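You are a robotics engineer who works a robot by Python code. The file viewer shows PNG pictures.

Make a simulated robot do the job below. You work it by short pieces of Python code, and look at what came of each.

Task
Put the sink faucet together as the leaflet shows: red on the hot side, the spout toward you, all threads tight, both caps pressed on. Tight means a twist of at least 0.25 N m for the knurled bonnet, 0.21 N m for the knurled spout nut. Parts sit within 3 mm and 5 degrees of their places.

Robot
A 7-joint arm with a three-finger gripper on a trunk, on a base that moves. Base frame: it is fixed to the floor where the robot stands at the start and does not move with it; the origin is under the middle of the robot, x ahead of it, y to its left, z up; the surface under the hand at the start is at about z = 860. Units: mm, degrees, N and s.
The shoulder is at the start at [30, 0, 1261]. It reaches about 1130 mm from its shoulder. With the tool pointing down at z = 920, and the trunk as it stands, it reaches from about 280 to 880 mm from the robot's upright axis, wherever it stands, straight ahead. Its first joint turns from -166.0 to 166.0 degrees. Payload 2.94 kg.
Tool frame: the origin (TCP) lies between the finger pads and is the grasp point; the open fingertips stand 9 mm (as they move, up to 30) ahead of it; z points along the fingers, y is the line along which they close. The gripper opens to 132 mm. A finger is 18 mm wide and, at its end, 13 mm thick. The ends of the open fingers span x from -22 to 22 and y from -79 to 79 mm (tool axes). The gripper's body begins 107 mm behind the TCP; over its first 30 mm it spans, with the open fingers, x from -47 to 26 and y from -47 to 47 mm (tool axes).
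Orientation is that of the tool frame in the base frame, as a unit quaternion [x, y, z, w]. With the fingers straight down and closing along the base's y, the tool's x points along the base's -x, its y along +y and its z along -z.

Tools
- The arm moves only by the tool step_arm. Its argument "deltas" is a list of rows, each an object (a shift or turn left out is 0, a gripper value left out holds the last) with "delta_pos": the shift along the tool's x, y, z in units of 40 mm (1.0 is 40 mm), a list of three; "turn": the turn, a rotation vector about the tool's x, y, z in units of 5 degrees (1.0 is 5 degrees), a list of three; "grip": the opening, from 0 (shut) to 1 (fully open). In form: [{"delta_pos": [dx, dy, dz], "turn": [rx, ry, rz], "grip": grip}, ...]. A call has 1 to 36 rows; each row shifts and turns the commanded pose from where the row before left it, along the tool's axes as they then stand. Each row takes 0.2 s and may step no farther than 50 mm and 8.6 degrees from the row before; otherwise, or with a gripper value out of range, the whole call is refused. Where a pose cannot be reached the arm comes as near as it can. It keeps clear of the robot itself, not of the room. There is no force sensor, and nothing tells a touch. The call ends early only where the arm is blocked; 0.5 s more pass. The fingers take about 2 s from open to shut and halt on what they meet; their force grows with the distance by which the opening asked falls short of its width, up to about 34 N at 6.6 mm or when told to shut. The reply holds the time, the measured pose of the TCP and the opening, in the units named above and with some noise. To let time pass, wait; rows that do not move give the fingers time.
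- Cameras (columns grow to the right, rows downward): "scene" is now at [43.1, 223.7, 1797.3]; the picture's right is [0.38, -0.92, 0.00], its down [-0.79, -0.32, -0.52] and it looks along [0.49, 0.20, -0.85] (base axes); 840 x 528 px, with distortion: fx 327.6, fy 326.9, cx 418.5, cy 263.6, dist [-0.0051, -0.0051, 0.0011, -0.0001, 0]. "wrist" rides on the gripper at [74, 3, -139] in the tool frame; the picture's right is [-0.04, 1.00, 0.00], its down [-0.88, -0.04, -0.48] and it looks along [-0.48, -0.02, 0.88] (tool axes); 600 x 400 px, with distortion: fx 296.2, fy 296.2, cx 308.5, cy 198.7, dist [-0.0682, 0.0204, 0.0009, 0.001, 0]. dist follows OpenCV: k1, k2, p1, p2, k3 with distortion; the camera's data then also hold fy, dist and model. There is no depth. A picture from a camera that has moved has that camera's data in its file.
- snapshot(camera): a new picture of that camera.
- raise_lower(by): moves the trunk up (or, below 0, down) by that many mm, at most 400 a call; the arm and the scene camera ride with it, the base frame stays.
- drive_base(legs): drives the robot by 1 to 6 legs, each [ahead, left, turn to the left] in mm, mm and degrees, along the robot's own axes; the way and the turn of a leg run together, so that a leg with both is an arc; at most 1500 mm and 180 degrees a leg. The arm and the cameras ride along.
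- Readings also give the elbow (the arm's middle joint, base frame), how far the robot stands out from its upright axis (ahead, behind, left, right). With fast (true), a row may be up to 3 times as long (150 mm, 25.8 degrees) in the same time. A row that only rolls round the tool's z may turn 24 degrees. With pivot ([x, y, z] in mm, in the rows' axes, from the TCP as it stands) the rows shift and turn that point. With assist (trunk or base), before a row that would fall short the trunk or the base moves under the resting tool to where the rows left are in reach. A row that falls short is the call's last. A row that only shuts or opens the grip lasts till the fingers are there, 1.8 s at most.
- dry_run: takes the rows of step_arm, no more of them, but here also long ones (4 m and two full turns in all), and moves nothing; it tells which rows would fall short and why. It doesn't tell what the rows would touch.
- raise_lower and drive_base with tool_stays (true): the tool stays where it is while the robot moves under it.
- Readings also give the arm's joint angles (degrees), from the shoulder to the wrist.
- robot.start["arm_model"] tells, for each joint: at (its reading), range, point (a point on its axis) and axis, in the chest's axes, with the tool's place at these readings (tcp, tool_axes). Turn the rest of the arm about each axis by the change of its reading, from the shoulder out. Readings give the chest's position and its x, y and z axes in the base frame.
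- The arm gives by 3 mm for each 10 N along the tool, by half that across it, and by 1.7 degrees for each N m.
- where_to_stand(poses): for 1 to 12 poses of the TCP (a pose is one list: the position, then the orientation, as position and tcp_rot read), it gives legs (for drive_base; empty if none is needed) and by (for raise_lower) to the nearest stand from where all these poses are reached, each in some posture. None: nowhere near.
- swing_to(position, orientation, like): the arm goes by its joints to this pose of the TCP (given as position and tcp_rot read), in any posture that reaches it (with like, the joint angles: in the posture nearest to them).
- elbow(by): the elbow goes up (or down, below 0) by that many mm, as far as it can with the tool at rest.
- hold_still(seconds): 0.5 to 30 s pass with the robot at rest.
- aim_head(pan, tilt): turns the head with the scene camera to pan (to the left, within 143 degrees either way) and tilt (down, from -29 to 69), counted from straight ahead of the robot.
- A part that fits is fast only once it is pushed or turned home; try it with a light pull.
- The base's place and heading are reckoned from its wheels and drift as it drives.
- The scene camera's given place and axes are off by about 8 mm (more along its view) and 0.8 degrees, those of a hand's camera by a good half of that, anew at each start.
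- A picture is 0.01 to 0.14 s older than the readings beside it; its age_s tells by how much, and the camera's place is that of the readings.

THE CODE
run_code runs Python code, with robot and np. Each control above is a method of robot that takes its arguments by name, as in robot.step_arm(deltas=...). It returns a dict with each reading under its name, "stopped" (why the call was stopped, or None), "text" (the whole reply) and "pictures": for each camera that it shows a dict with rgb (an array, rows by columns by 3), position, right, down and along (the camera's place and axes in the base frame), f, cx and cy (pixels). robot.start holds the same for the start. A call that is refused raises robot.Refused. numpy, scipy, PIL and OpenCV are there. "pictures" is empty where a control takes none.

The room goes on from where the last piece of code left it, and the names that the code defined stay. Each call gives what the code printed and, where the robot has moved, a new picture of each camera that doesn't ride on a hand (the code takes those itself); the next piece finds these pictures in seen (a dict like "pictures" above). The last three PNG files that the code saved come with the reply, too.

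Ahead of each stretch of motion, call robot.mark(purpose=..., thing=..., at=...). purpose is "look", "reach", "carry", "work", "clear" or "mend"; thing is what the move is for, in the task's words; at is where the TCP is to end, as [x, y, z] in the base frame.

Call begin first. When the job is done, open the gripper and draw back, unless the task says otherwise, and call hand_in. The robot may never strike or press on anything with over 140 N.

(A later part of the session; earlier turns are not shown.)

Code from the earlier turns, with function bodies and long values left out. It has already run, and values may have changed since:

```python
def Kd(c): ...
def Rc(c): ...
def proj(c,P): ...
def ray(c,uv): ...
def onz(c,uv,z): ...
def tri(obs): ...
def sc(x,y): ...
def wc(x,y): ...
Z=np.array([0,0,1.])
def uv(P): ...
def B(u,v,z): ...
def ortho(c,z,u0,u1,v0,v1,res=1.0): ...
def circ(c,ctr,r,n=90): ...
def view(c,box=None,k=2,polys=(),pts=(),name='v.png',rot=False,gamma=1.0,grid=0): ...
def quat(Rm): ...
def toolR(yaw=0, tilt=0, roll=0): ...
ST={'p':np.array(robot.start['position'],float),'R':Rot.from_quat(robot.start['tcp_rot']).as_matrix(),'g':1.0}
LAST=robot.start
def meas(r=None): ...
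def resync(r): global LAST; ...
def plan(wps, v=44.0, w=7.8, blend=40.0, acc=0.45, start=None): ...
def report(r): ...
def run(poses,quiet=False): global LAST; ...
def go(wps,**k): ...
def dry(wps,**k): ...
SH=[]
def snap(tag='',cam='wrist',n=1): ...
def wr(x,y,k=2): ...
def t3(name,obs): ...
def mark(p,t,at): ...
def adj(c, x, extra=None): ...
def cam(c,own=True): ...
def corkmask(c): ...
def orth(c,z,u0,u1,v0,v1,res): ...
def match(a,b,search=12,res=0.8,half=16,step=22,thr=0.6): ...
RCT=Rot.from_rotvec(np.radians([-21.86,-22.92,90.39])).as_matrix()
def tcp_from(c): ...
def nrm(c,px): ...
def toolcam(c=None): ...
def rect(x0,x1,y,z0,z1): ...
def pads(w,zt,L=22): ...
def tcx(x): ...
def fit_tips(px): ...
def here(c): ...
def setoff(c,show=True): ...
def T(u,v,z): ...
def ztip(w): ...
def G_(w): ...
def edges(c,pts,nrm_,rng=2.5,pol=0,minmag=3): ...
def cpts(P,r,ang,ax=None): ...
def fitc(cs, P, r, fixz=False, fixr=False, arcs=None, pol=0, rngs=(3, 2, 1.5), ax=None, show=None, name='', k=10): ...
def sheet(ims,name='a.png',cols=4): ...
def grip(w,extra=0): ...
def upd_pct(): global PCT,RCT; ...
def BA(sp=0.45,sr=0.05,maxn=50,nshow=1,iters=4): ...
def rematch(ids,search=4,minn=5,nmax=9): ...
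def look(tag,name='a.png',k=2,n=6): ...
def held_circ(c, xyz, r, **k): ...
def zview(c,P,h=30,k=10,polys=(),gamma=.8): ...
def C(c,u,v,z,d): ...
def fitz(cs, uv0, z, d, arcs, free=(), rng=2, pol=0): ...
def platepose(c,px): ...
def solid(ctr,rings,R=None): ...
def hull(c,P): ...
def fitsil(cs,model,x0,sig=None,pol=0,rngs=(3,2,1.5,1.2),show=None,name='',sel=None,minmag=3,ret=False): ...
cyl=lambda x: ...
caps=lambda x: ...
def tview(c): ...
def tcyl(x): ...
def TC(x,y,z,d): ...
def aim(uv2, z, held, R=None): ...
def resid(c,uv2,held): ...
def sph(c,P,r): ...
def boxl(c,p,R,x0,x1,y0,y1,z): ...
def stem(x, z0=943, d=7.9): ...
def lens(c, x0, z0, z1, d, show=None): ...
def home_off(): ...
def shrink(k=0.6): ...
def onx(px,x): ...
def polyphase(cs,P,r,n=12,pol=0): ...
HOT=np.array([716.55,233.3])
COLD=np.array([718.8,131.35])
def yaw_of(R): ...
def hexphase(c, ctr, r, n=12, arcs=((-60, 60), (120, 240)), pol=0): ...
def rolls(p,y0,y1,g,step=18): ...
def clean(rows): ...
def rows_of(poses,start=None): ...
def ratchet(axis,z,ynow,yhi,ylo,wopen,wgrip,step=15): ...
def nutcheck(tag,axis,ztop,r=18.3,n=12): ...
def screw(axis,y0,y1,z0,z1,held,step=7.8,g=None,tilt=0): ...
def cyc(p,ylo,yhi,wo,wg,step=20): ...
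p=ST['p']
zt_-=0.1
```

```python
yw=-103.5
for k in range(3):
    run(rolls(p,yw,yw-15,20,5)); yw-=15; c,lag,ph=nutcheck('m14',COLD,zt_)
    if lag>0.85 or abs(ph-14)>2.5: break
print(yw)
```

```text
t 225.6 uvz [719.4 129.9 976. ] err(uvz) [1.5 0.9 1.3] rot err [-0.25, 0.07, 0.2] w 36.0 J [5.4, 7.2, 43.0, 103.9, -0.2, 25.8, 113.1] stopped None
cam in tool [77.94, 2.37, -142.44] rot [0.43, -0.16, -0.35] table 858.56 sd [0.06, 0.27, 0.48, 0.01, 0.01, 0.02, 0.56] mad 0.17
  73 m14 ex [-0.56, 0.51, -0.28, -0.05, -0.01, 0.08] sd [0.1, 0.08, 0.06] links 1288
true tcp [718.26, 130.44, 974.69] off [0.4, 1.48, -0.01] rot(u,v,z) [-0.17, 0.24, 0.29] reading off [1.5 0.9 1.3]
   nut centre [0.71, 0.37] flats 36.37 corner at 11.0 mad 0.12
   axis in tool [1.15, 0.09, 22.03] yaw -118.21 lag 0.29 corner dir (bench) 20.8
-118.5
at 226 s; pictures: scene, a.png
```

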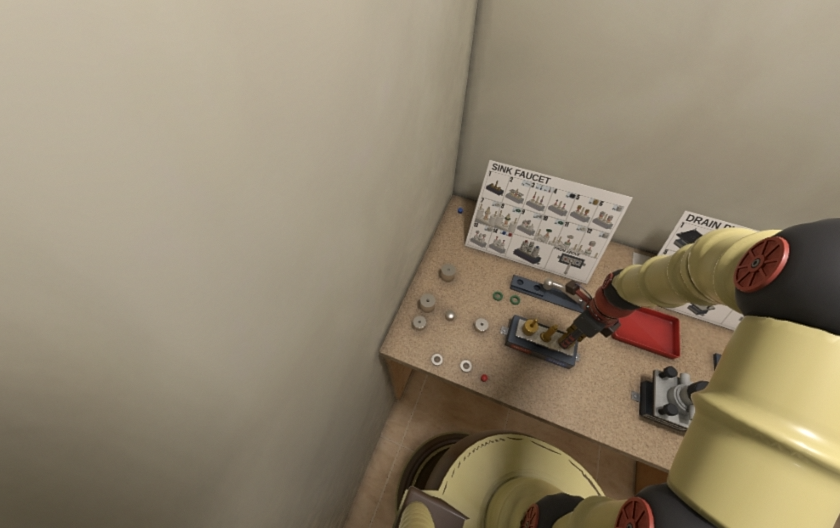

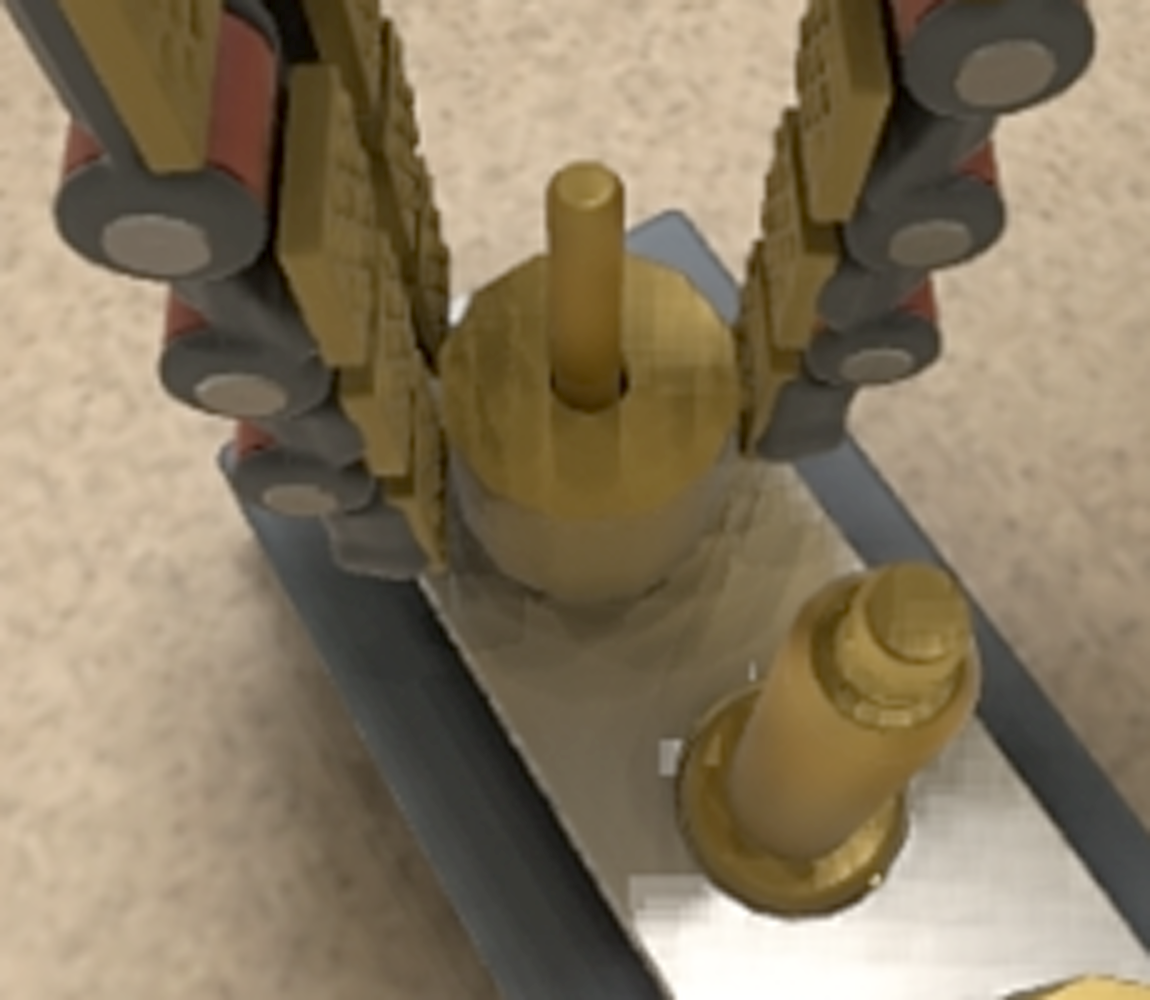

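```python
def lags(c):
    y0=yaw_of(c['cmd'][1]); w=lambda a:round((a-y0+180)%360-180,2)
    return w(yaw_of(c['Rt'])),w(yaw_of(c['raw'][1]@RCT.T)),w(yaw_of(here(c)[1]))
for c in SH[35:]:
    if c['cam']=='wrist': print(c['id'],c['tag'],'reading / camera reading / texture',lags(c),'age',c['age_s'],c['J'][4:],c['width'])
c,lag,ph=nutcheck('m15',COLD,zt_); print(lags(c))
```

```text
35 n1 reading / camera reading / texture (np.float64(-0.22), np.float64(-0.22), np.float64(-0.27)) age 0.03 [0.1, 21.0, -95.8] 54.1
36 n2 reading / camera reading / texture (np.float64(-0.22), np.float64(-0.22), np.float64(-0.28)) age 0.026 [0.1, 17.6, -95.8] 35.9
37 n3 reading / camera reading / texture (np.float64(-0.1), np.float64(-0.08), np.float64(-0.15)) age 0.042 [-0.1, 31.8, -127.6] 35.9
38 n4 reading / camera reading / texture (np.float64(-0.1), np.float64(-0.15), np.float64(-0.16)) age 0.048 [-0.3, 29.0, -127.5] 35.9
39 n5 reading / camera reading / texture (np.float64(-0.1), np.float64(-0.11), np.float64(-0.15)) age 0.024 [-0.2, 26.7, -127.9] 35.9
40 n6 reading / camera reading / texture (np.float64(-0.1), np.float64(-0.11), np.float64(-0.16)) age 0.026 [-0.3, 25.5, -127.7] 35.9
41 n7 reading / camera reading / texture (np.float64(-0.1), np.float64(-0.11), np.float64(-0.16)) age 0.029 [-0.2, 25.6, -127.8] 35.9
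42 n8 reading / camera reading / texture (np.float64(0.12), np.float64(0.03), np.float64(0.09)) age 0.025 [0.2, 26.1, -38.6] 35.9
43 n9 reading / camera reading / texture (np.float64(0.01), np.float64(0.02), np.float64(0.07)) age 0.037 [0.5, 26.0, 50.9] 35.9
44 n10 reading / camera reading / texture (np.float64(0.05), np.float64(0.14), np.float64(0.1)) age 0.032 [0.4, 25.7, 141.0] 35.9
45 n11 reading / camera reading / texture (np.float64(-0.2), np.float64(-0.17), np.float64(-0.13)) age 0.037 [-0.2, 25.8, 142.1] 36.1
46 n12 reading / camera reading / texture (np.float64(-0.36), np.float64(-0.33), np.float64(-0.35)) age 0.04 [-0.3, 25.7, 142.4] 35.9
47 n13 reading / camera reading / texture (np.float64(-0.2), np.float64(-0.1), np.float64(-0.14)) age 0.027 [-0.1, 25.7, 142.0] 35.9
48 n14 reading / camera reading / texture (np.float64(-0.45), np.float64(-0.48), np.float64(-0.44)) age 0.048 [-0.3, 25.7, 142.5] 35.9
49 n15 reading / camera reading / texture (np.float64(-0.36), np.float64(-0.38), np.float64(-0.24)) age 0.037 [-0.3, 25.5, 142.5] 36.5
50 n15 reading / camera reading / texture (np.float64(-0.04), np.float64(-0.0), np.float64(-0.04)) age 0.024 [0.1, 25.4, 141.6] 36.5
51 n15 reading / camera reading / texture (np.float64(-0.36), np.float64(-0.22), np.float64(-0.29)) age 0.047 [0.1, 25.6, 141.9] 36.5
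52 n16 reading / camera reading / texture (np.float64(-0.36), np.float64(-0.32), np.float64(-0.38)) age 0.035 [0.1, 25.5, 141.9] 36.5
53 n16 reading / camera reading / texture (np.float64(-0.04), np.float64(-0.11), np.float64(0.03)) age 0.039 [-0.4, 25.5, 142.3] 36.5
54 n17 reading / camera reading / texture (np.float64(0.12), np.float64(0.05), np.float64(0.07)) age 0.043 [0.2, 25.6, 141.4] 36.5
55 n18 reading / camera reading / texture (np.float64(0.02), np.float64(0.04), np.float64(-0.02)) age 0.023 [-0.5, 25.4, 91.1] 36.5
56 n19 reading / camera reading / texture (np.float64(0.53), np.float64(0.63), np.float64(0.7)) age 0.045 [-0.5, 25.4, 100.6] 36.5
57 n20 reading / camera reading / texture (np.float64(0.8), np.float64(0.89), np.float64(1.14)) age 0.049 [-0.6, 25.5, 108.3] 36.5
58 m1 reading / camera reading / texture (np.float64(-0.11), np.float64(-0.22), np.float64(-0.22)) age 0.037 [-1.5, 56.7, 29.2] 51.0
59 m2 reading / camera reading / texture (np.float64(-0.11), np.float64(-0.3), np.float64(-0.23)) age 0.037 [-1.6, 55.3, 29.3] 36.0
60 m3 reading / camera reading / texture (np.float64(-0.15), np.float64(-0.16), np.float64(-0.22)) age 0.028 [-4.5, 29.7, 47.9] 36.0
61 m4 reading / camera reading / texture (np.float64(-0.26), np.float64(-0.19), np.float64(-0.23)) age 0.035 [-4.9, 26.9, 48.6] 36.0
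62 m5 reading / camera reading / texture (np.float64(-0.15), np.float64(-0.16), np.float64(-0.22)) age 0.04 [-5.4, 24.3, 49.1] 36.0
63 m6 reading / camera reading / texture (np.float64(-0.15), np.float64(-0.18), np.float64(-0.23)) age 0.045 [-5.5, 23.3, 49.2] 36.0
64 m7 reading / camera reading / texture (np.float64(0.2), np.float64(0.18), np.float64(0.17)) age 0.027 [-2.6, 30.7, 155.6] 36.0
65 m8 reading / camera reading / texture (np.float64(-0.12), np.float64(-0.09), np.float64(-0.1)) age 0.049 [0.2, 26.5, 155.1] 36.1
66 m9 reading / camera reading / texture (np.float64(-0.43), np.float64(-0.34), np.float64(-0.36)) age 0.04 [-0.2, 26.5, 155.9] 36.1
67 m9 reading / camera reading / texture (np.float64(-0.02), np.float64(-0.08), np.float64(0.16)) age 0.047 [0.2, 26.0, 154.9] 36.1
68 m9 reading / camera reading / texture (np.float64(-0.53), np.float64(-0.39), np.float64(-0.53)) age 0.022 [-0.2, 25.9, 155.8] 36.0
69 m10 reading / camera reading / texture (np.float64(0.04), np.float64(0.14), np.float64(0.18)) age 0.043 [0.0, 26.0, 125.0] 36.0
70 m11 reading / camera reading / texture (np.float64(0.39), np.float64(0.28), np.float64(0.38)) age 0.031 [0.1, 25.9, 154.7] 36.0
71 m12 reading / camera reading / texture (np.float64(0.47), np.float64(0.41), np.float64(0.43)) age 0.034 [-0.8, 25.5, 86.6] 36.0
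72 m13 reading / camera reading / texture (np.float64(0.44), np.float64(0.4), np.float64(0.46)) age 0.038 [-0.6, 25.5, 98.4] 36.0
73 m14 reading / camera reading / texture (np.float64(0.2), np.float64(0.23), np.float64(0.29)) age 0.044 [-0.2, 25.8, 113.1] 36.0
cam in tool [77.94, 2.36, -142.44] rot [0.43, -0.16, -0.35] table 858.57 sd [0.06, 0.27, 0.48, 0.01, 0.01, 0.02, 0.56] mad 0.17
  74 m15 ex [-0.52, 0.49, -0.25, -0.04, -0.0, 0.07] sd [0.09, 0.08, 0.06] links 1453
true tcp [718.27, 130.42, 974.7] off [0.41, 1.46, 0.0] rot(u,v,z) [-0.17, 0.24, 0.29] reading off [1.5 0.9 1.3]
   nut centre [0.69, 0.34] flats 36.38 corner at 11.2 mad 0.12
   axis in tool [1.16, 0.08, 22.04] yaw -118.21 lag 0.29 corner dir (bench) 20.5
(np.float64(0.2), np.float64(0.23), np.float64(0.29))
at 226 s; pictures: a.png
```

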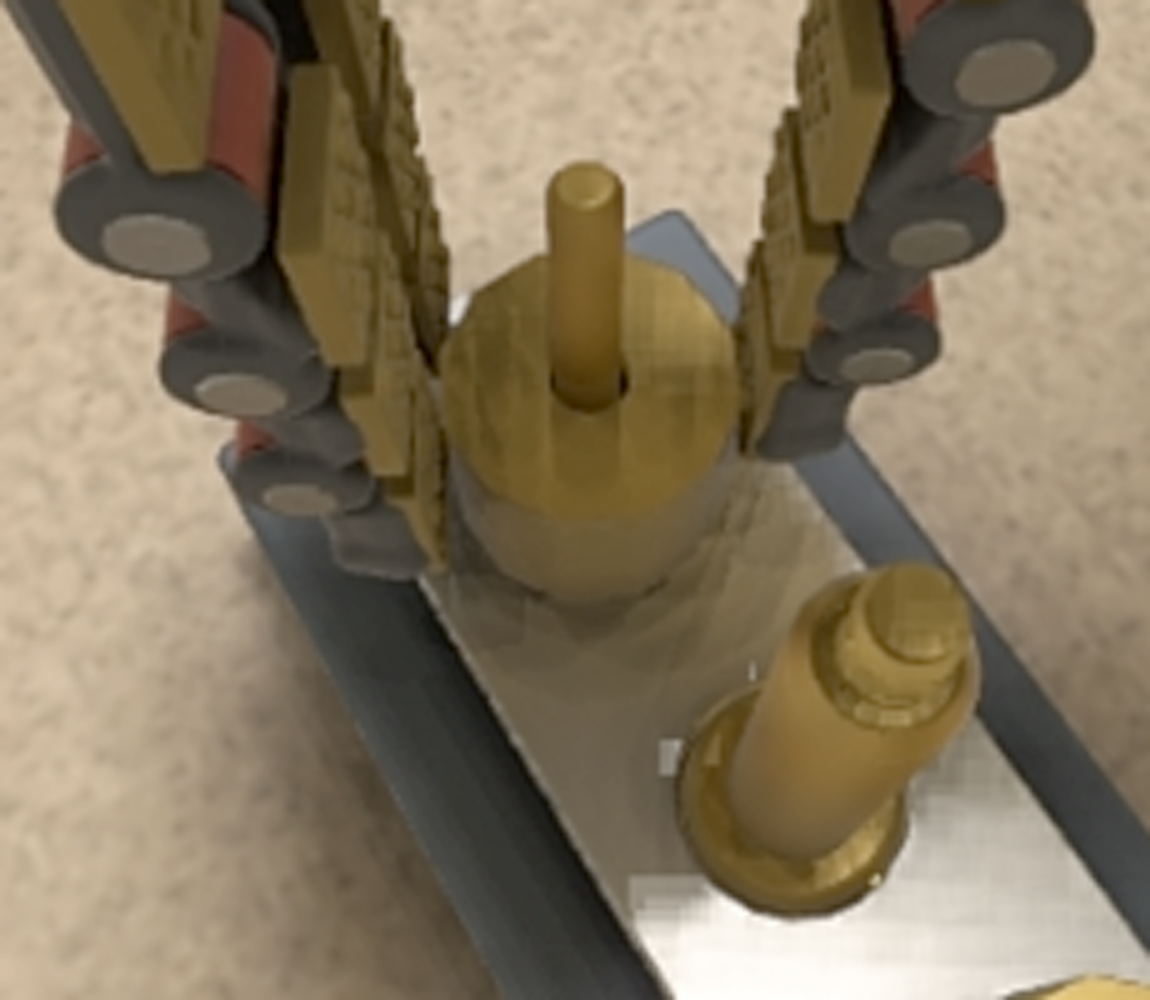

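```python
run(rolls(p,-118.5,-124.5,20,3)+[(p,toolR(-124.5),G_(20))]*2); c,lag,ph=nutcheck('m16',COLD,zt_); print(lags(c))
```

```text
t 226.6 uvz [717.8 130.2 975.7] err(uvz) [-0.   1.3  1. ] rot err [0.0, 0.16, 0.21] w 36.6 J [5.5, 7.2, 43.0, 103.9, 0.0, 25.8, 118.8] stopped None
cam in tool [77.95, 2.35, -142.44] rot [0.43, -0.16, -0.35] table 858.58 sd [0.06, 0.27, 0.48, 0.01, 0.01, 0.02, 0.56] mad 0.17
  75 m16 ex [0.31, 0.55, -0.39, -0.08, -0.06, 0.02] sd [0.09, 0.08, 0.06] links 1761
true tcp [718.14, 130.66, 974.71] off [0.28, 1.7, 0.01] rot(u,v,z) [-0.03, 0.18, 0.3] reading off [-0.   1.3  1. ]
   nut centre [0.49, 0.34] flats 36.61 corner at 7.7 mad 0.09
   axis in tool [0.99, 0.21, 22.05] yaw -124.2 lag 0.3 corner dir (bench) 18.1
(np.float64(0.21), np.float64(0.35), np.float64(0.3))
at 227 s; pictures: scene, a.png
```

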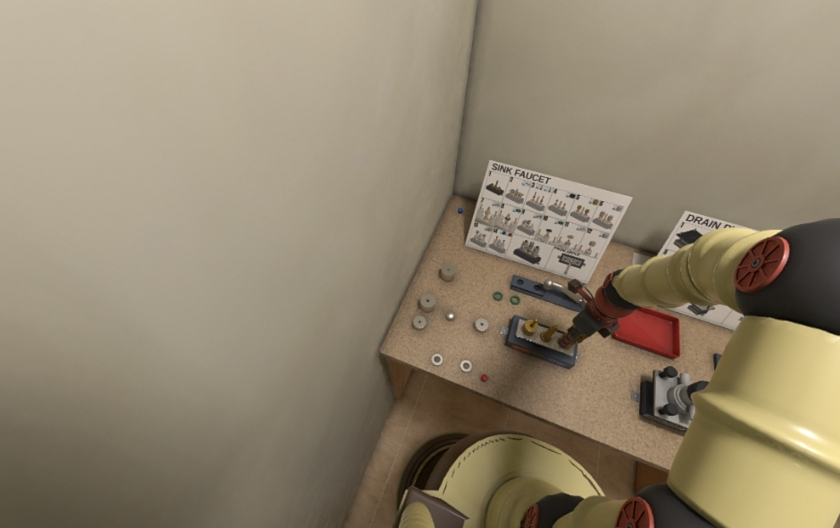

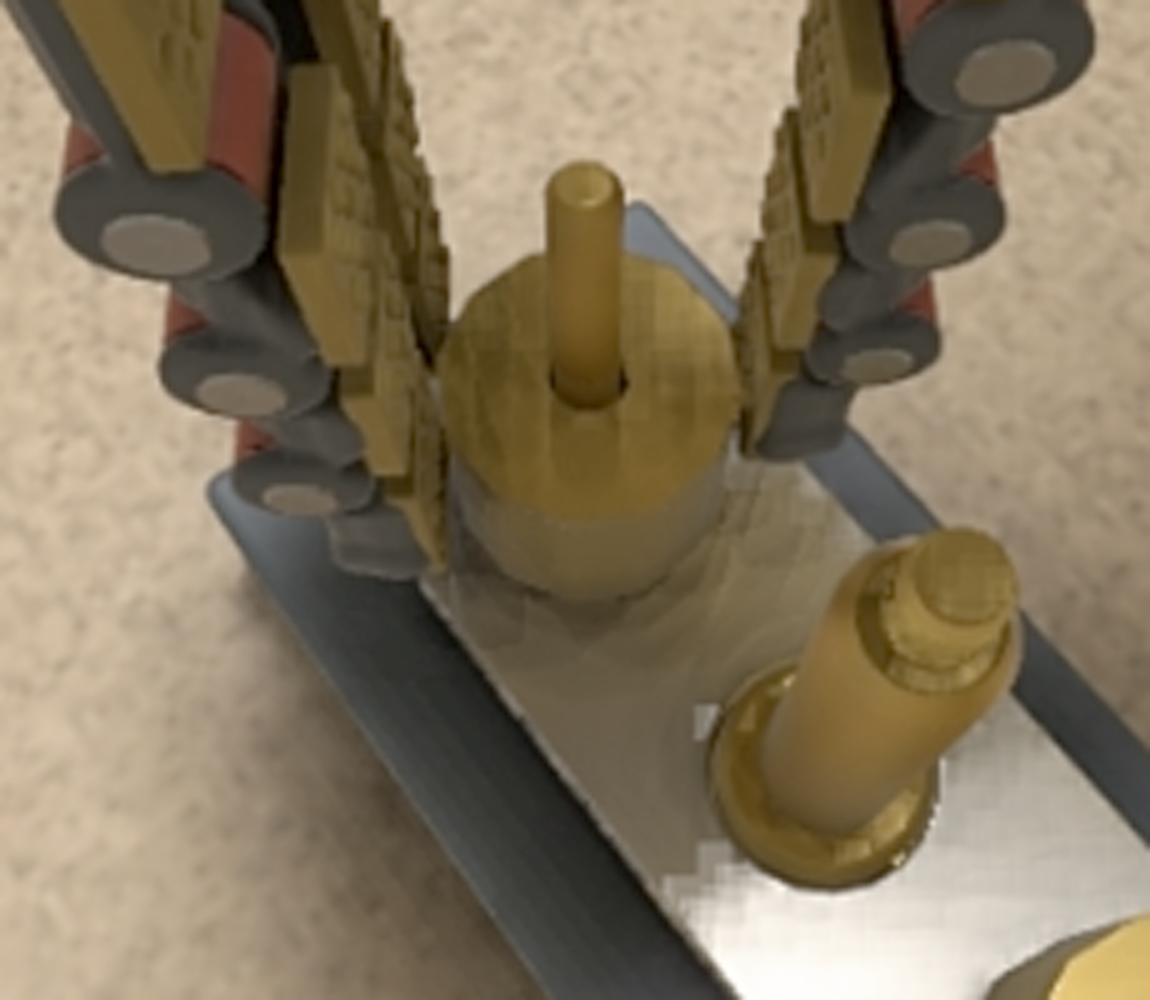

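```python
import inspect
c=look('cold held',name='a.png',k=2)
print(uv(here(c)[0]), yaw_of(here(c)[1]))
s=robot.snapshot(camera='scene')
from PIL import Image
Image.fromarray(s['pictures']['scene']['rgb']).resize((1680,1056),Image.LANCZOS).save('b.png')
print(s['text'])
```

```text
cam in tool [77.96, 2.35, -142.44] rot [0.43, -0.16, -0.35] table 858.59 sd [0.06, 0.27, 0.48, 0.01, 0.01, 0.02, 0.56] mad 0.17
  76 cold held ex [0.3, 0.54, -0.37, -0.08, -0.06, 0.02] sd [0.09, 0.08, 0.06] links 1917
true tcp [718.13, 130.66, 974.72] off [0.26, 1.7, 0.02] rot(u,v,z) [-0.03, 0.18, 0.3] reading off [-0.   1.3  1. ]
[718.1 130.7 974.7] -124.20328873484951
taken
at 227 s; pictures: a.png, b.png
```

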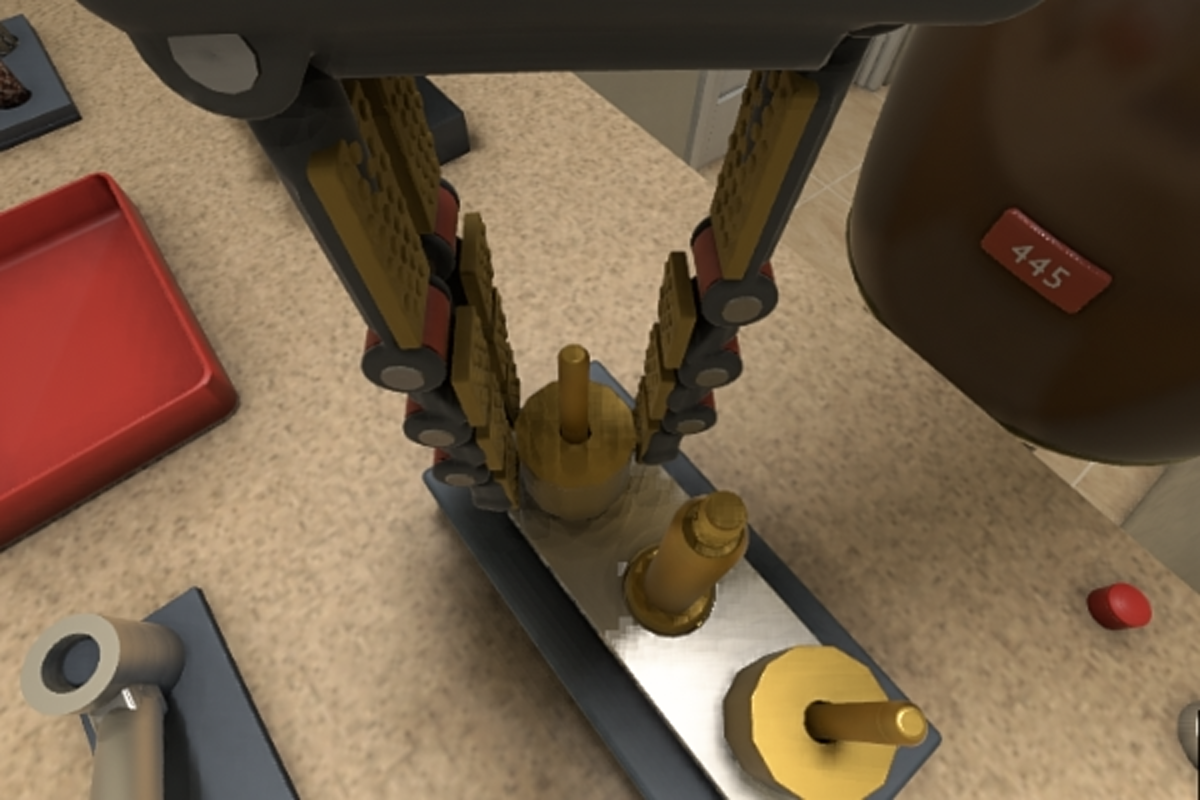

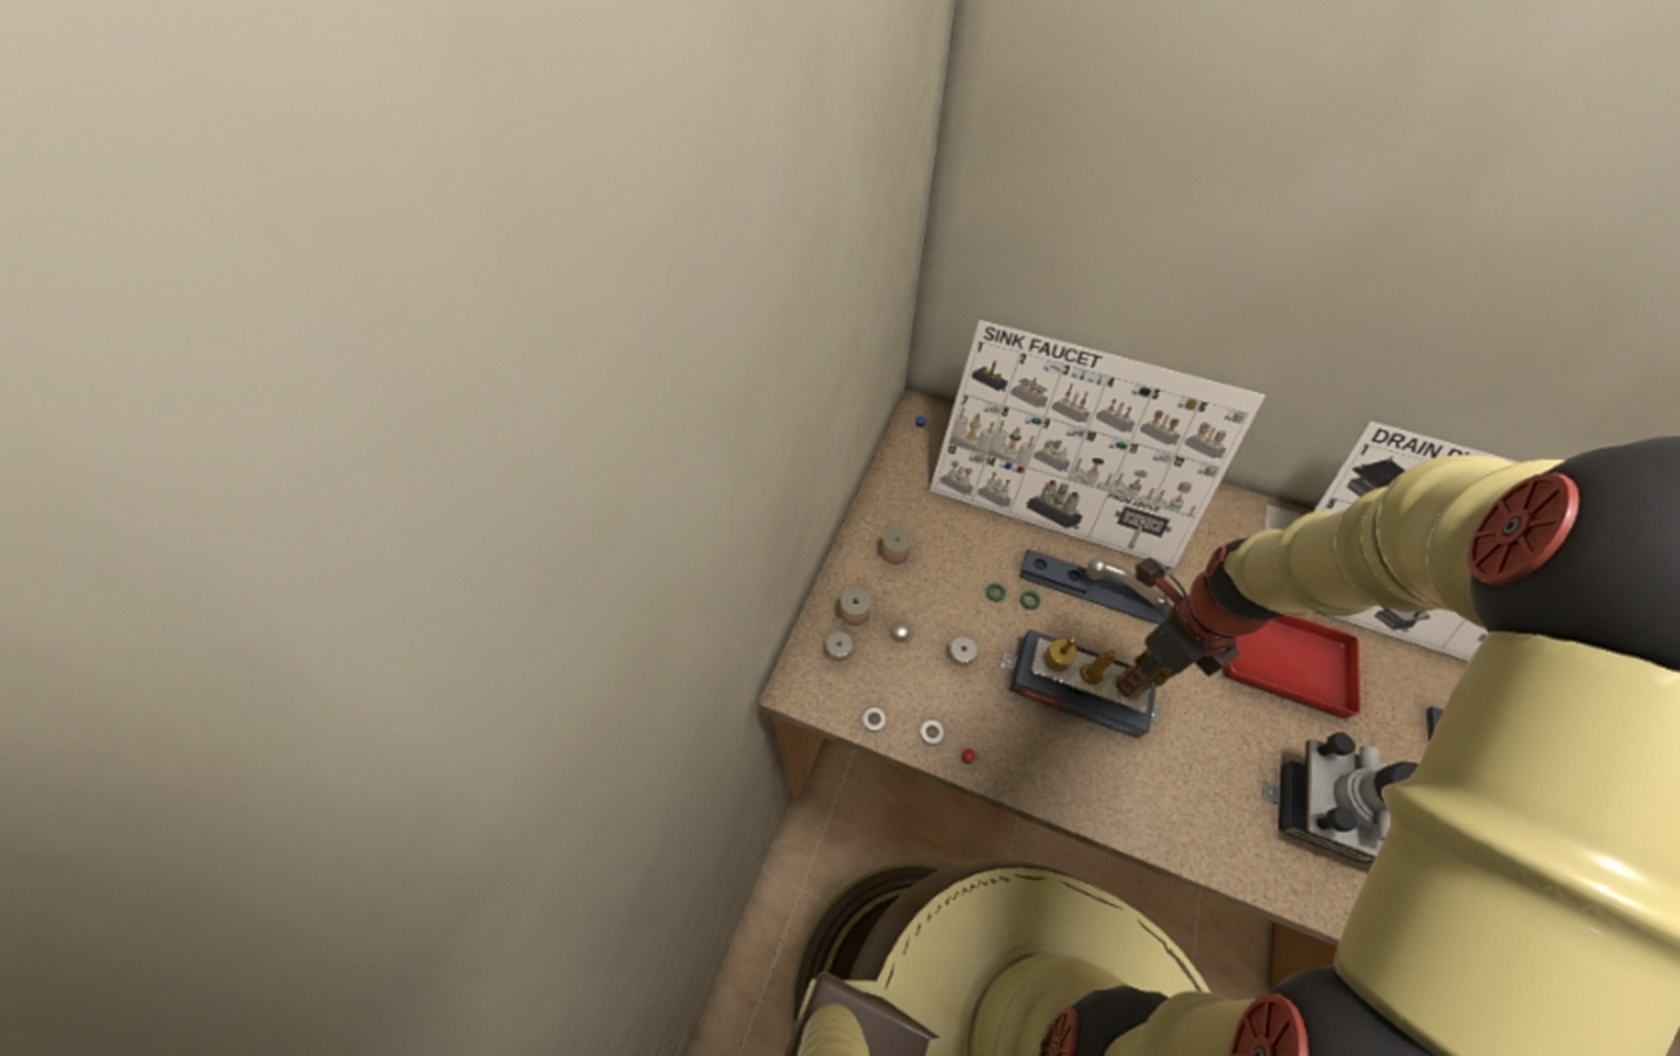

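```python
mark('work','cold knurled bonnet',B(718.5,131,975))
p=ST['p']
run(rolls(p,-124.5,-143,20,7)+[(p,toolR(-143),G_(20))]*2)
c,lag,ph=nutcheck('cold tight',COLD,zt_)
print(lags(c))
```

```text
t 228.4 uvz [719.7 132.  975.1] err(uvz) [1.9 3.  0.4] rot err [-0.13, 0.19, 0.43] w 36.6 J [5.3, 7.1, 43.0, 104.0, -0.1, 25.8, 137.5] stopped None
cam in tool [77.95, 2.34, -142.44] rot [0.43, -0.15, -0.35] table 858.6 sd [0.06, 0.27, 0.48, 0.01, 0.01, 0.02, 0.56] mad 0.17
  77 cold tight ex [-0.01, -0.42, -0.31, -0.02, -0.05, -0.03] sd [0.1, 0.09, 0.06] links 1610
true tcp [719.1, 131.9, 974.89] off [1.23, 2.94, 0.19] rot(u,v,z) [-0.11, 0.16, 0.33] reading off [1.9 3.  0.4]
   nut centre [-1.09, 0.72] flats 36.5 corner at 22.7 mad 0.12
   axis in tool [-0.5, 0.26, 22.24] yaw -142.67 lag 0.33 corner dir (bench) 14.7
(np.float64(0.43), np.float64(0.3), np.float64(0.33))
at 228 s; pictures: scene, a.png
```

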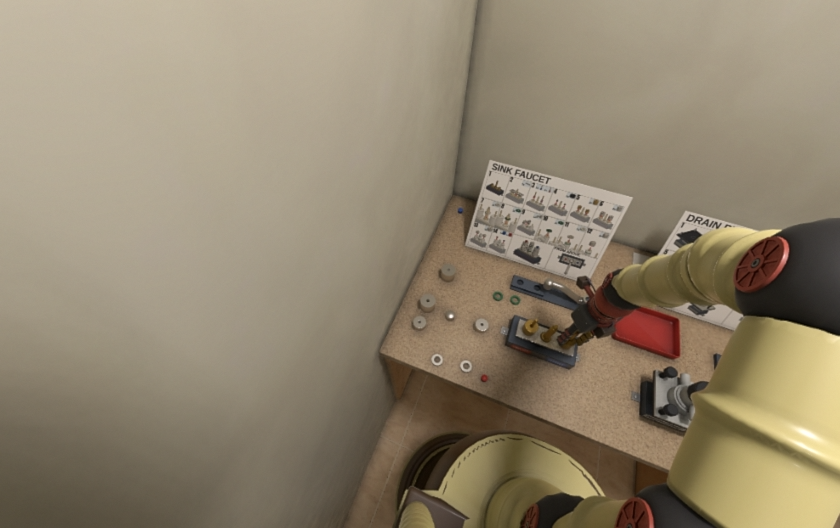

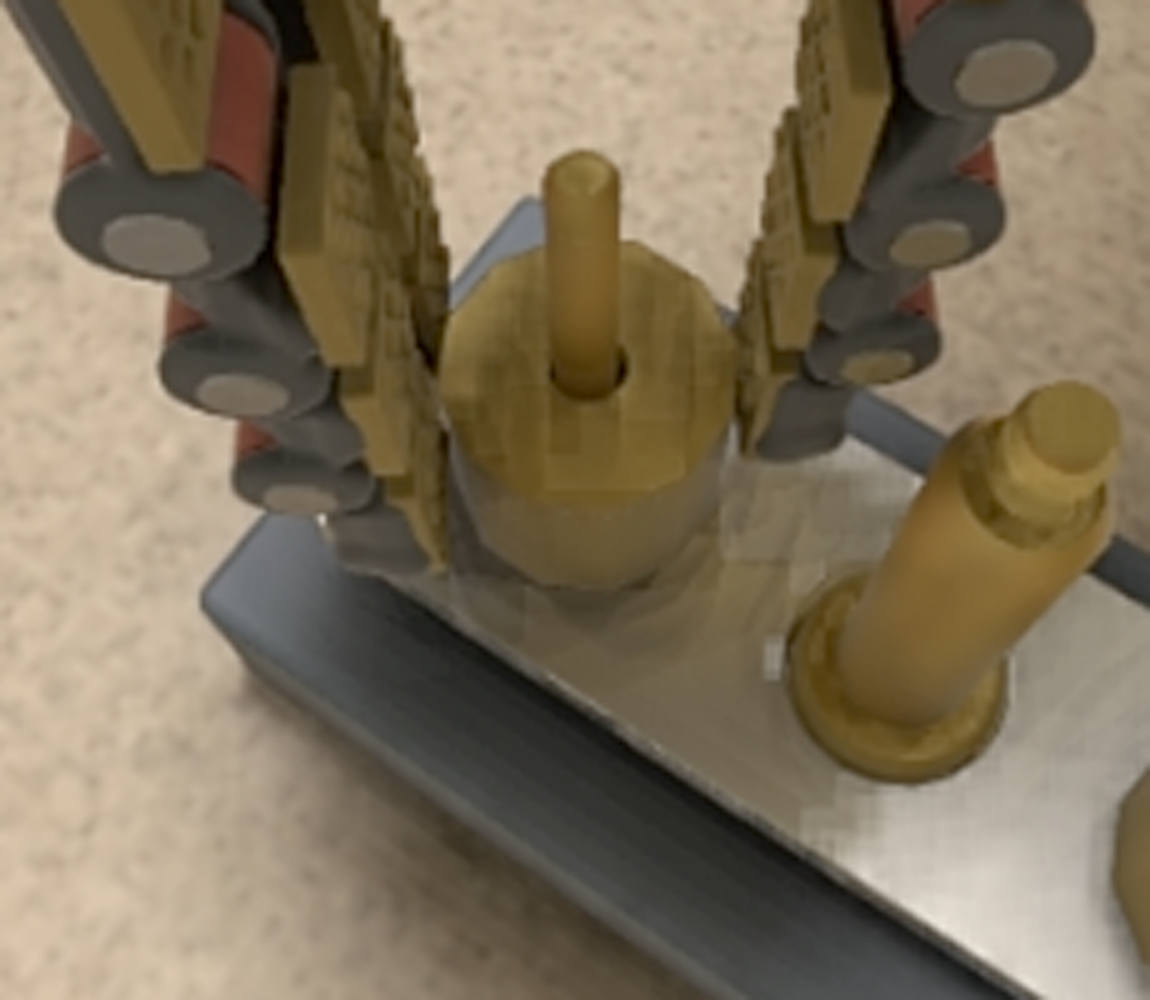

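```python
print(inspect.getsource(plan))
mark('reach','hot knurled bonnet',B(*HOT,971))
home_off()
p0=ST['p'].copy()
grip(43)
wps=[(p0+Z*8,toolR(-112),43),(T(718.6,135,990),toolR(-92),46),(T(717,215,990),toolR(-86),46),(T(*HOT,987),toolR(-72),46),(aim(HOT,971,(0,0.5,20),toolR(-68.8)),toolR(-68.8),45)]
ps=plan(wps,v=30,blend=15)
for q in ps: print(np.round(uv(q[0]),1),round(yaw_of(q[1]),1),round(q[2]*132,1))
```

```text
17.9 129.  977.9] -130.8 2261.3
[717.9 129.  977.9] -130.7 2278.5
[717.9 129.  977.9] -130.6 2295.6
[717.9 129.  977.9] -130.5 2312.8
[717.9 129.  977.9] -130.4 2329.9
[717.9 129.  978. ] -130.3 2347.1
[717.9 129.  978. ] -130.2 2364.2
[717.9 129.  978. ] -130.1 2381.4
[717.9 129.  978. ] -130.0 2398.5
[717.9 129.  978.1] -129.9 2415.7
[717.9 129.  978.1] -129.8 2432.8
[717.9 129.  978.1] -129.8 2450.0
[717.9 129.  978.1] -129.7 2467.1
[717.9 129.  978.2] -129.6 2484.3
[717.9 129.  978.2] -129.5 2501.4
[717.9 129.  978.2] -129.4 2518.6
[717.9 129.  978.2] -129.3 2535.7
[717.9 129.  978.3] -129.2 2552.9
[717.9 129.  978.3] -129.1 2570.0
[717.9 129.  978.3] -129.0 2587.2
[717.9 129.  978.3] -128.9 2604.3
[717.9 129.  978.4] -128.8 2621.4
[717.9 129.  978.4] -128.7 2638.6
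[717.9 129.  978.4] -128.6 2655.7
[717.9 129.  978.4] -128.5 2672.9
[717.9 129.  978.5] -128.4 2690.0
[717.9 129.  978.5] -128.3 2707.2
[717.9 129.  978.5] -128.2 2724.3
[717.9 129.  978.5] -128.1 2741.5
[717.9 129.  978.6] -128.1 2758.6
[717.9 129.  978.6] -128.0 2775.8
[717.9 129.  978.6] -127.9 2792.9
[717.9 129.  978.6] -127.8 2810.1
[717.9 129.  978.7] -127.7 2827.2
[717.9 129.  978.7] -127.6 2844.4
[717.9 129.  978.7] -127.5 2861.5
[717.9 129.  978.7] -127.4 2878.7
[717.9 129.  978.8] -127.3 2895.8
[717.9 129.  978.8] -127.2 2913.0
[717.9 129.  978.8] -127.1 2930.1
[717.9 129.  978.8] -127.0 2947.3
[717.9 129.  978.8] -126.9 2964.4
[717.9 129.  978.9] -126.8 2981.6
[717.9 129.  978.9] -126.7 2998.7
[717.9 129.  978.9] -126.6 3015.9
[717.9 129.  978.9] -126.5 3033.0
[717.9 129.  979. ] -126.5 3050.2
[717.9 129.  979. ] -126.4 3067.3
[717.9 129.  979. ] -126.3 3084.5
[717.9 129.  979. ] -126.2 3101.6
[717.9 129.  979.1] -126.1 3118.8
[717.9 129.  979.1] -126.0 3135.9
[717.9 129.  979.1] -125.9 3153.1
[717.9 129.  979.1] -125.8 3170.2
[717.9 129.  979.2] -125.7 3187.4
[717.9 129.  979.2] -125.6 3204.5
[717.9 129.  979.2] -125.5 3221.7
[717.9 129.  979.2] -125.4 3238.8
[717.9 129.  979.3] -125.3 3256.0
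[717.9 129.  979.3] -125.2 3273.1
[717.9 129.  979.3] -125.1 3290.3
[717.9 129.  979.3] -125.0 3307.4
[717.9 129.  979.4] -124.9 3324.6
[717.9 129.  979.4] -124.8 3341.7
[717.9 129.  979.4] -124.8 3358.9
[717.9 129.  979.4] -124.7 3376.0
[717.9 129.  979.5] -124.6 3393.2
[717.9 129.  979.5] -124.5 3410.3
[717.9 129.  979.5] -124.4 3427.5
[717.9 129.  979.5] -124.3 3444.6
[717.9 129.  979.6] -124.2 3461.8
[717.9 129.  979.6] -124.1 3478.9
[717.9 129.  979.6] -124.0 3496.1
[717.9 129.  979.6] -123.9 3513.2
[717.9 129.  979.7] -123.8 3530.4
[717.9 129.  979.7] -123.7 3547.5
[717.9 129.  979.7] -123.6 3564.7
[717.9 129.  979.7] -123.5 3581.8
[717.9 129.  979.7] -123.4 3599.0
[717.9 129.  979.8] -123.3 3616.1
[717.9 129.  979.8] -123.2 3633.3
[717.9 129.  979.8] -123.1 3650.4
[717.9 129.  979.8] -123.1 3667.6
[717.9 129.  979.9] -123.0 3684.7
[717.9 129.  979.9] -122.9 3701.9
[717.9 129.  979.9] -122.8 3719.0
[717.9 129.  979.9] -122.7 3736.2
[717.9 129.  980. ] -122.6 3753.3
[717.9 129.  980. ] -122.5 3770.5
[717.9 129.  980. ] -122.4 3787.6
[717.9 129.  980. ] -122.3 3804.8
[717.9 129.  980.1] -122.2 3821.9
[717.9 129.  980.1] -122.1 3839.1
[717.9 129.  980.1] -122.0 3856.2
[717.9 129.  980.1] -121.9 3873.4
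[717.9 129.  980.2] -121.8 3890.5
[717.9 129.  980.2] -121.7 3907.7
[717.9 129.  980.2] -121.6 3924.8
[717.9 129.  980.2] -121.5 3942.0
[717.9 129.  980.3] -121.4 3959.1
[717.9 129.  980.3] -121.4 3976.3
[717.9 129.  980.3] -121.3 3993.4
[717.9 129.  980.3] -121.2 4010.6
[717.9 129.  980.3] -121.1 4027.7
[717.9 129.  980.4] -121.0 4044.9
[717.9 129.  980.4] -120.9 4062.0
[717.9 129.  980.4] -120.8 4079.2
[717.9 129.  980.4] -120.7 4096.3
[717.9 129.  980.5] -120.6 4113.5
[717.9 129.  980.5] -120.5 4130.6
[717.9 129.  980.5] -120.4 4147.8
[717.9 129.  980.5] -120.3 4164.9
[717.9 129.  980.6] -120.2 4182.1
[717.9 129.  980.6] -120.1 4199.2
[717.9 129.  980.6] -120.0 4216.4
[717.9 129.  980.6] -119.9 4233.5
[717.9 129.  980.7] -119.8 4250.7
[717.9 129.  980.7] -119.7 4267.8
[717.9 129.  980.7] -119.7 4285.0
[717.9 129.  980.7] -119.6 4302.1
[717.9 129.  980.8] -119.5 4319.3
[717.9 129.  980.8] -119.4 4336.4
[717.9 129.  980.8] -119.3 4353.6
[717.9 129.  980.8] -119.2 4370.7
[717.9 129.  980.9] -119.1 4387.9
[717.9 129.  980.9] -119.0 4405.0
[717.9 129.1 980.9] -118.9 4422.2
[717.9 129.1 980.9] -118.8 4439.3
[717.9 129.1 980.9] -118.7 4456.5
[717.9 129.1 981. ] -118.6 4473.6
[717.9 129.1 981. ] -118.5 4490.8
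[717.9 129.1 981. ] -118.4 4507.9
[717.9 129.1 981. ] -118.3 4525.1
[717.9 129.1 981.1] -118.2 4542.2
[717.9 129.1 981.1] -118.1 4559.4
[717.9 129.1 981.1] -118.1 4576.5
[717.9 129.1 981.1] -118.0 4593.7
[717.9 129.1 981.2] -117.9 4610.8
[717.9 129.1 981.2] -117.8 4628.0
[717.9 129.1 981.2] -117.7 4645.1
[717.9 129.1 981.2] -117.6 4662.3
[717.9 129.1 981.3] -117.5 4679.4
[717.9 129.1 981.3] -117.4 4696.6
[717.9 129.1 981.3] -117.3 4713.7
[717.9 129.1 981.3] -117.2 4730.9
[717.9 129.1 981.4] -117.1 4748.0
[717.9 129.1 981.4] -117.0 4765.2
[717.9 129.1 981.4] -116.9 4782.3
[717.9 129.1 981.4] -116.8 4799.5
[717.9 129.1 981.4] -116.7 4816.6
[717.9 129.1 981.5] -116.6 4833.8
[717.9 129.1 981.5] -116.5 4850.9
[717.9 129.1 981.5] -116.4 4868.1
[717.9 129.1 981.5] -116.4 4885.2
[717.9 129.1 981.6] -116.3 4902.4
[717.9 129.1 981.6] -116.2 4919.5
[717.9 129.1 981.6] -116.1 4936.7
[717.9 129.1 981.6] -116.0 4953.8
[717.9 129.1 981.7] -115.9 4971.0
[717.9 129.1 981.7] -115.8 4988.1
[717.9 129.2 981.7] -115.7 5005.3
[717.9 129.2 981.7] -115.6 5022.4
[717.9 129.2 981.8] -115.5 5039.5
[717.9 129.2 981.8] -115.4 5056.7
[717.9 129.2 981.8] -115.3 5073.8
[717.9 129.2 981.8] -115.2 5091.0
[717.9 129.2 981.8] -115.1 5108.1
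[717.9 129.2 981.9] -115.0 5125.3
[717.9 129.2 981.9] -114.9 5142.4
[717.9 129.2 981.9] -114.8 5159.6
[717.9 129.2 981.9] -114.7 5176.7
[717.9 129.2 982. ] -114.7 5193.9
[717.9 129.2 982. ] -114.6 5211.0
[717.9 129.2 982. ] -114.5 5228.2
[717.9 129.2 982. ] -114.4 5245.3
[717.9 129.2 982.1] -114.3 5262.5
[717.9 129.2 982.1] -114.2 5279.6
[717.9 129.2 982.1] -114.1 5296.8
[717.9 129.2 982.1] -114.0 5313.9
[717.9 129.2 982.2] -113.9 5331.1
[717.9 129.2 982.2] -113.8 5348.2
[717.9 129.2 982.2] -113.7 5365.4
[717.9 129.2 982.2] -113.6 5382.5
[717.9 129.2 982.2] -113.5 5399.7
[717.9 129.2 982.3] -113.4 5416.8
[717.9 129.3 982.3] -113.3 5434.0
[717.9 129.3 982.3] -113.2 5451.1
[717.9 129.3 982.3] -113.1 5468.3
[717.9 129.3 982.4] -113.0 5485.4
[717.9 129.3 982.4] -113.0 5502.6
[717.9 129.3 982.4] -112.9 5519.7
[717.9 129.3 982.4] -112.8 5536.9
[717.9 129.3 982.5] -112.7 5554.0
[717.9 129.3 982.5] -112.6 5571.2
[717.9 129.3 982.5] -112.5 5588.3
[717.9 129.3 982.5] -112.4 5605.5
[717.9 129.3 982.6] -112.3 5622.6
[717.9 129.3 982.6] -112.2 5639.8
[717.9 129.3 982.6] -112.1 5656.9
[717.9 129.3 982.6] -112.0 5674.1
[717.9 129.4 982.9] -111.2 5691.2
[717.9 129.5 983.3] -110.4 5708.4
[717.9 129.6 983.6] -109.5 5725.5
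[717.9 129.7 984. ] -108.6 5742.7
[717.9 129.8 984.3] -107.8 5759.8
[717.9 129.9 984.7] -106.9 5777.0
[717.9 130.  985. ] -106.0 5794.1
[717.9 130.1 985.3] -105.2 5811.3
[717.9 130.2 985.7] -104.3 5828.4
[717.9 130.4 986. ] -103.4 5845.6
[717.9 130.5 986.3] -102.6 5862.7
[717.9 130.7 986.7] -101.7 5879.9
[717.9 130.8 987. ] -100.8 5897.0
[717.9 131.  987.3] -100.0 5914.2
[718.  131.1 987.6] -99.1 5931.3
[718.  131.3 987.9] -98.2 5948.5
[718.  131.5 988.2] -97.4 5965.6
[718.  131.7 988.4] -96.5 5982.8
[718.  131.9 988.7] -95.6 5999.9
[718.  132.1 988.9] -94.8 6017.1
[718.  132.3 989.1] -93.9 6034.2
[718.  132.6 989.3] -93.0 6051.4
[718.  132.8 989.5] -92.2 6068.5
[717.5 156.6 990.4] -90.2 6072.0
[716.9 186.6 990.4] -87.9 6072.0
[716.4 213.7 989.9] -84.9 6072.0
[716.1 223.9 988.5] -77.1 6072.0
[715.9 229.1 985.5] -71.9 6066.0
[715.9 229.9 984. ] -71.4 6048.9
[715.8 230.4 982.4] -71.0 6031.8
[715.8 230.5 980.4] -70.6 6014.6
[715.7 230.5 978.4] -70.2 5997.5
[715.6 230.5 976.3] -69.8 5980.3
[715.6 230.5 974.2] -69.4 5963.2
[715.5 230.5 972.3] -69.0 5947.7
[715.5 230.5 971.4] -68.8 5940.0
at 229 s; pictures: scene
```

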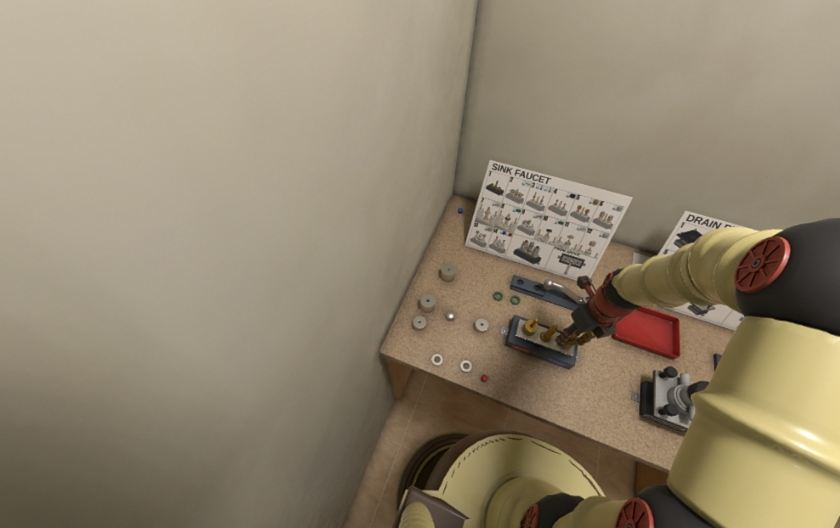

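```python
print(ST['g']*132, LAST['width'])
wps=[(p0+Z*8,toolR(-112),G_(43)),(T(718.6,135,990),toolR(-92),G_(46)),(T(717,215,990),toolR(-86),G_(46)),(T(*HOT,987),toolR(-72),G_(46)),(aim(HOT,971,(0,0.5,20),toolR(-68.8)),toolR(-68.8),G_(45))]
def show_plan(wps,**k):
    ps=plan(wps,**k)
    for q in ps[:60]: print(np.round(uv(q[0]),1),round(yaw_of(q[1]),1),round(q[2]*132,1))
    return ps
ps=show_plan(wps,v=30,blend=15)
```

```text
43.0 42.4
[717.9 129.  975.6] -139.6 43.0
[717.9 129.  977.4] -132.7 43.0
[717.9 129.  979.3] -125.0 43.0
[717.9 129.1 981.3] -117.4 43.0
[717.9 129.5 983.5] -109.7 43.3
[717.9 130.6 986.5] -102.0 44.5
[718.  132.2 989. ] -94.4 45.6
[717.6 153.  990.4] -90.5 46.0
[717.  182.4 990.4] -88.2 46.0
[716.4 211.8 990.1] -86.0 46.0
[716.2 222.2 988.8] -78.5 46.0
[715.9 229.7 984.5] -71.6 45.9
[715.5 230.5 971.4] -68.8 45.0
at 229 s; pictures: none, as the robot has not moved
```

```python
wps[-1]=wps[-1]+(10,)
go(wps,v=26,blend=15)
grip(20)
mark('work','hot knurled bonnet',B(*HOT,971))
c,lag,ph=nutcheck('hot regrip',HOT,953.0)
p=ST['p']
run(rolls(p,-68.8,-92,20,7)+[(p,toolR(-92),G_(20))]*2)
c,lag,ph=nutcheck('hot tight1',HOT,953.0); print(lags(c))
```

```text
t 233.1 uvz [715.9 233.2 971.6] err(uvz) [0.4 2.8 0.2] rot err [-0.04, -0.11, -0.1] w 45.7 J [-7.7, 7.3, 43.1, 104.2, 0.0, 25.2, 76.6] stopped None
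t 234.3 uvz [717.1 231.6 972.7] err(uvz) [1.6 1.1 1.3] rot err [-0.04, -0.11, -0.1] w 36.0 J [-7.7, 7.2, 43.0, 104.2, -0.1, 25.2, 76.6] stopped None
cam in tool [77.97, 2.35, -142.44] rot [0.43, -0.15, -0.35] table 858.6 sd [0.06, 0.27, 0.48, 0.01, 0.01, 0.02, 0.56] mad 0.17
  78 hot regrip ex [-0.99, 0.59, 0.4, 0.04, -0.05, 0.01] sd [0.08, 0.08, 0.07] links 1717
true tcp [716.58, 232.92, 973.25] off [1.08, 2.44, 1.85] rot(u,v,z) [-0.08, -0.1, -0.02] reading off [1.6 1.1 1.3]
   nut centre [-0.07, 0.11] flats 36.32 corner at 15.2 mad 0.1
   axis in tool [0.4, 0.09, 20.25] yaw -68.82 lag -0.02 corner dir (bench) 5.9
t 235.8 uvz [716.6 231.2 972.5] err(uvz) [1.1 0.8 1.1] rot err [-0.43, -0.28, 0.3] w 36.4 J [-7.9, 7.3, 43.0, 104.1, -0.9, 25.5, 100.4] stopped None
cam in tool [77.98, 2.34, -142.46] rot [0.42, -0.15, -0.35] table 858.62 sd [0.06, 0.27, 0.48, 0.01, 0.01, 0.02, 0.56] mad 0.17
  79 hot tight1 ex [-0.27, 0.82, 0.48, 0.02, 0.01, 0.06] sd [0.08, 0.08, 0.06] links 1437
true tcp [716.07, 232.63, 973.07] off [0.58, 2.15, 1.67] rot(u,v,z) [-0.42, 0.04, 0.39] reading off [1.1 0.8 1.1]
   nut centre [0.37, 0.48] flats 36.33 corner at 6.5 mad 0.06
   axis in tool [0.84, 0.47, 20.06] yaw -91.61 lag 0.39 corner dir (bench) 21.9
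(np.float64(0.3), np.float64(0.36), np.float64(0.39))
at 236 s; pictures: scene, a.png
```

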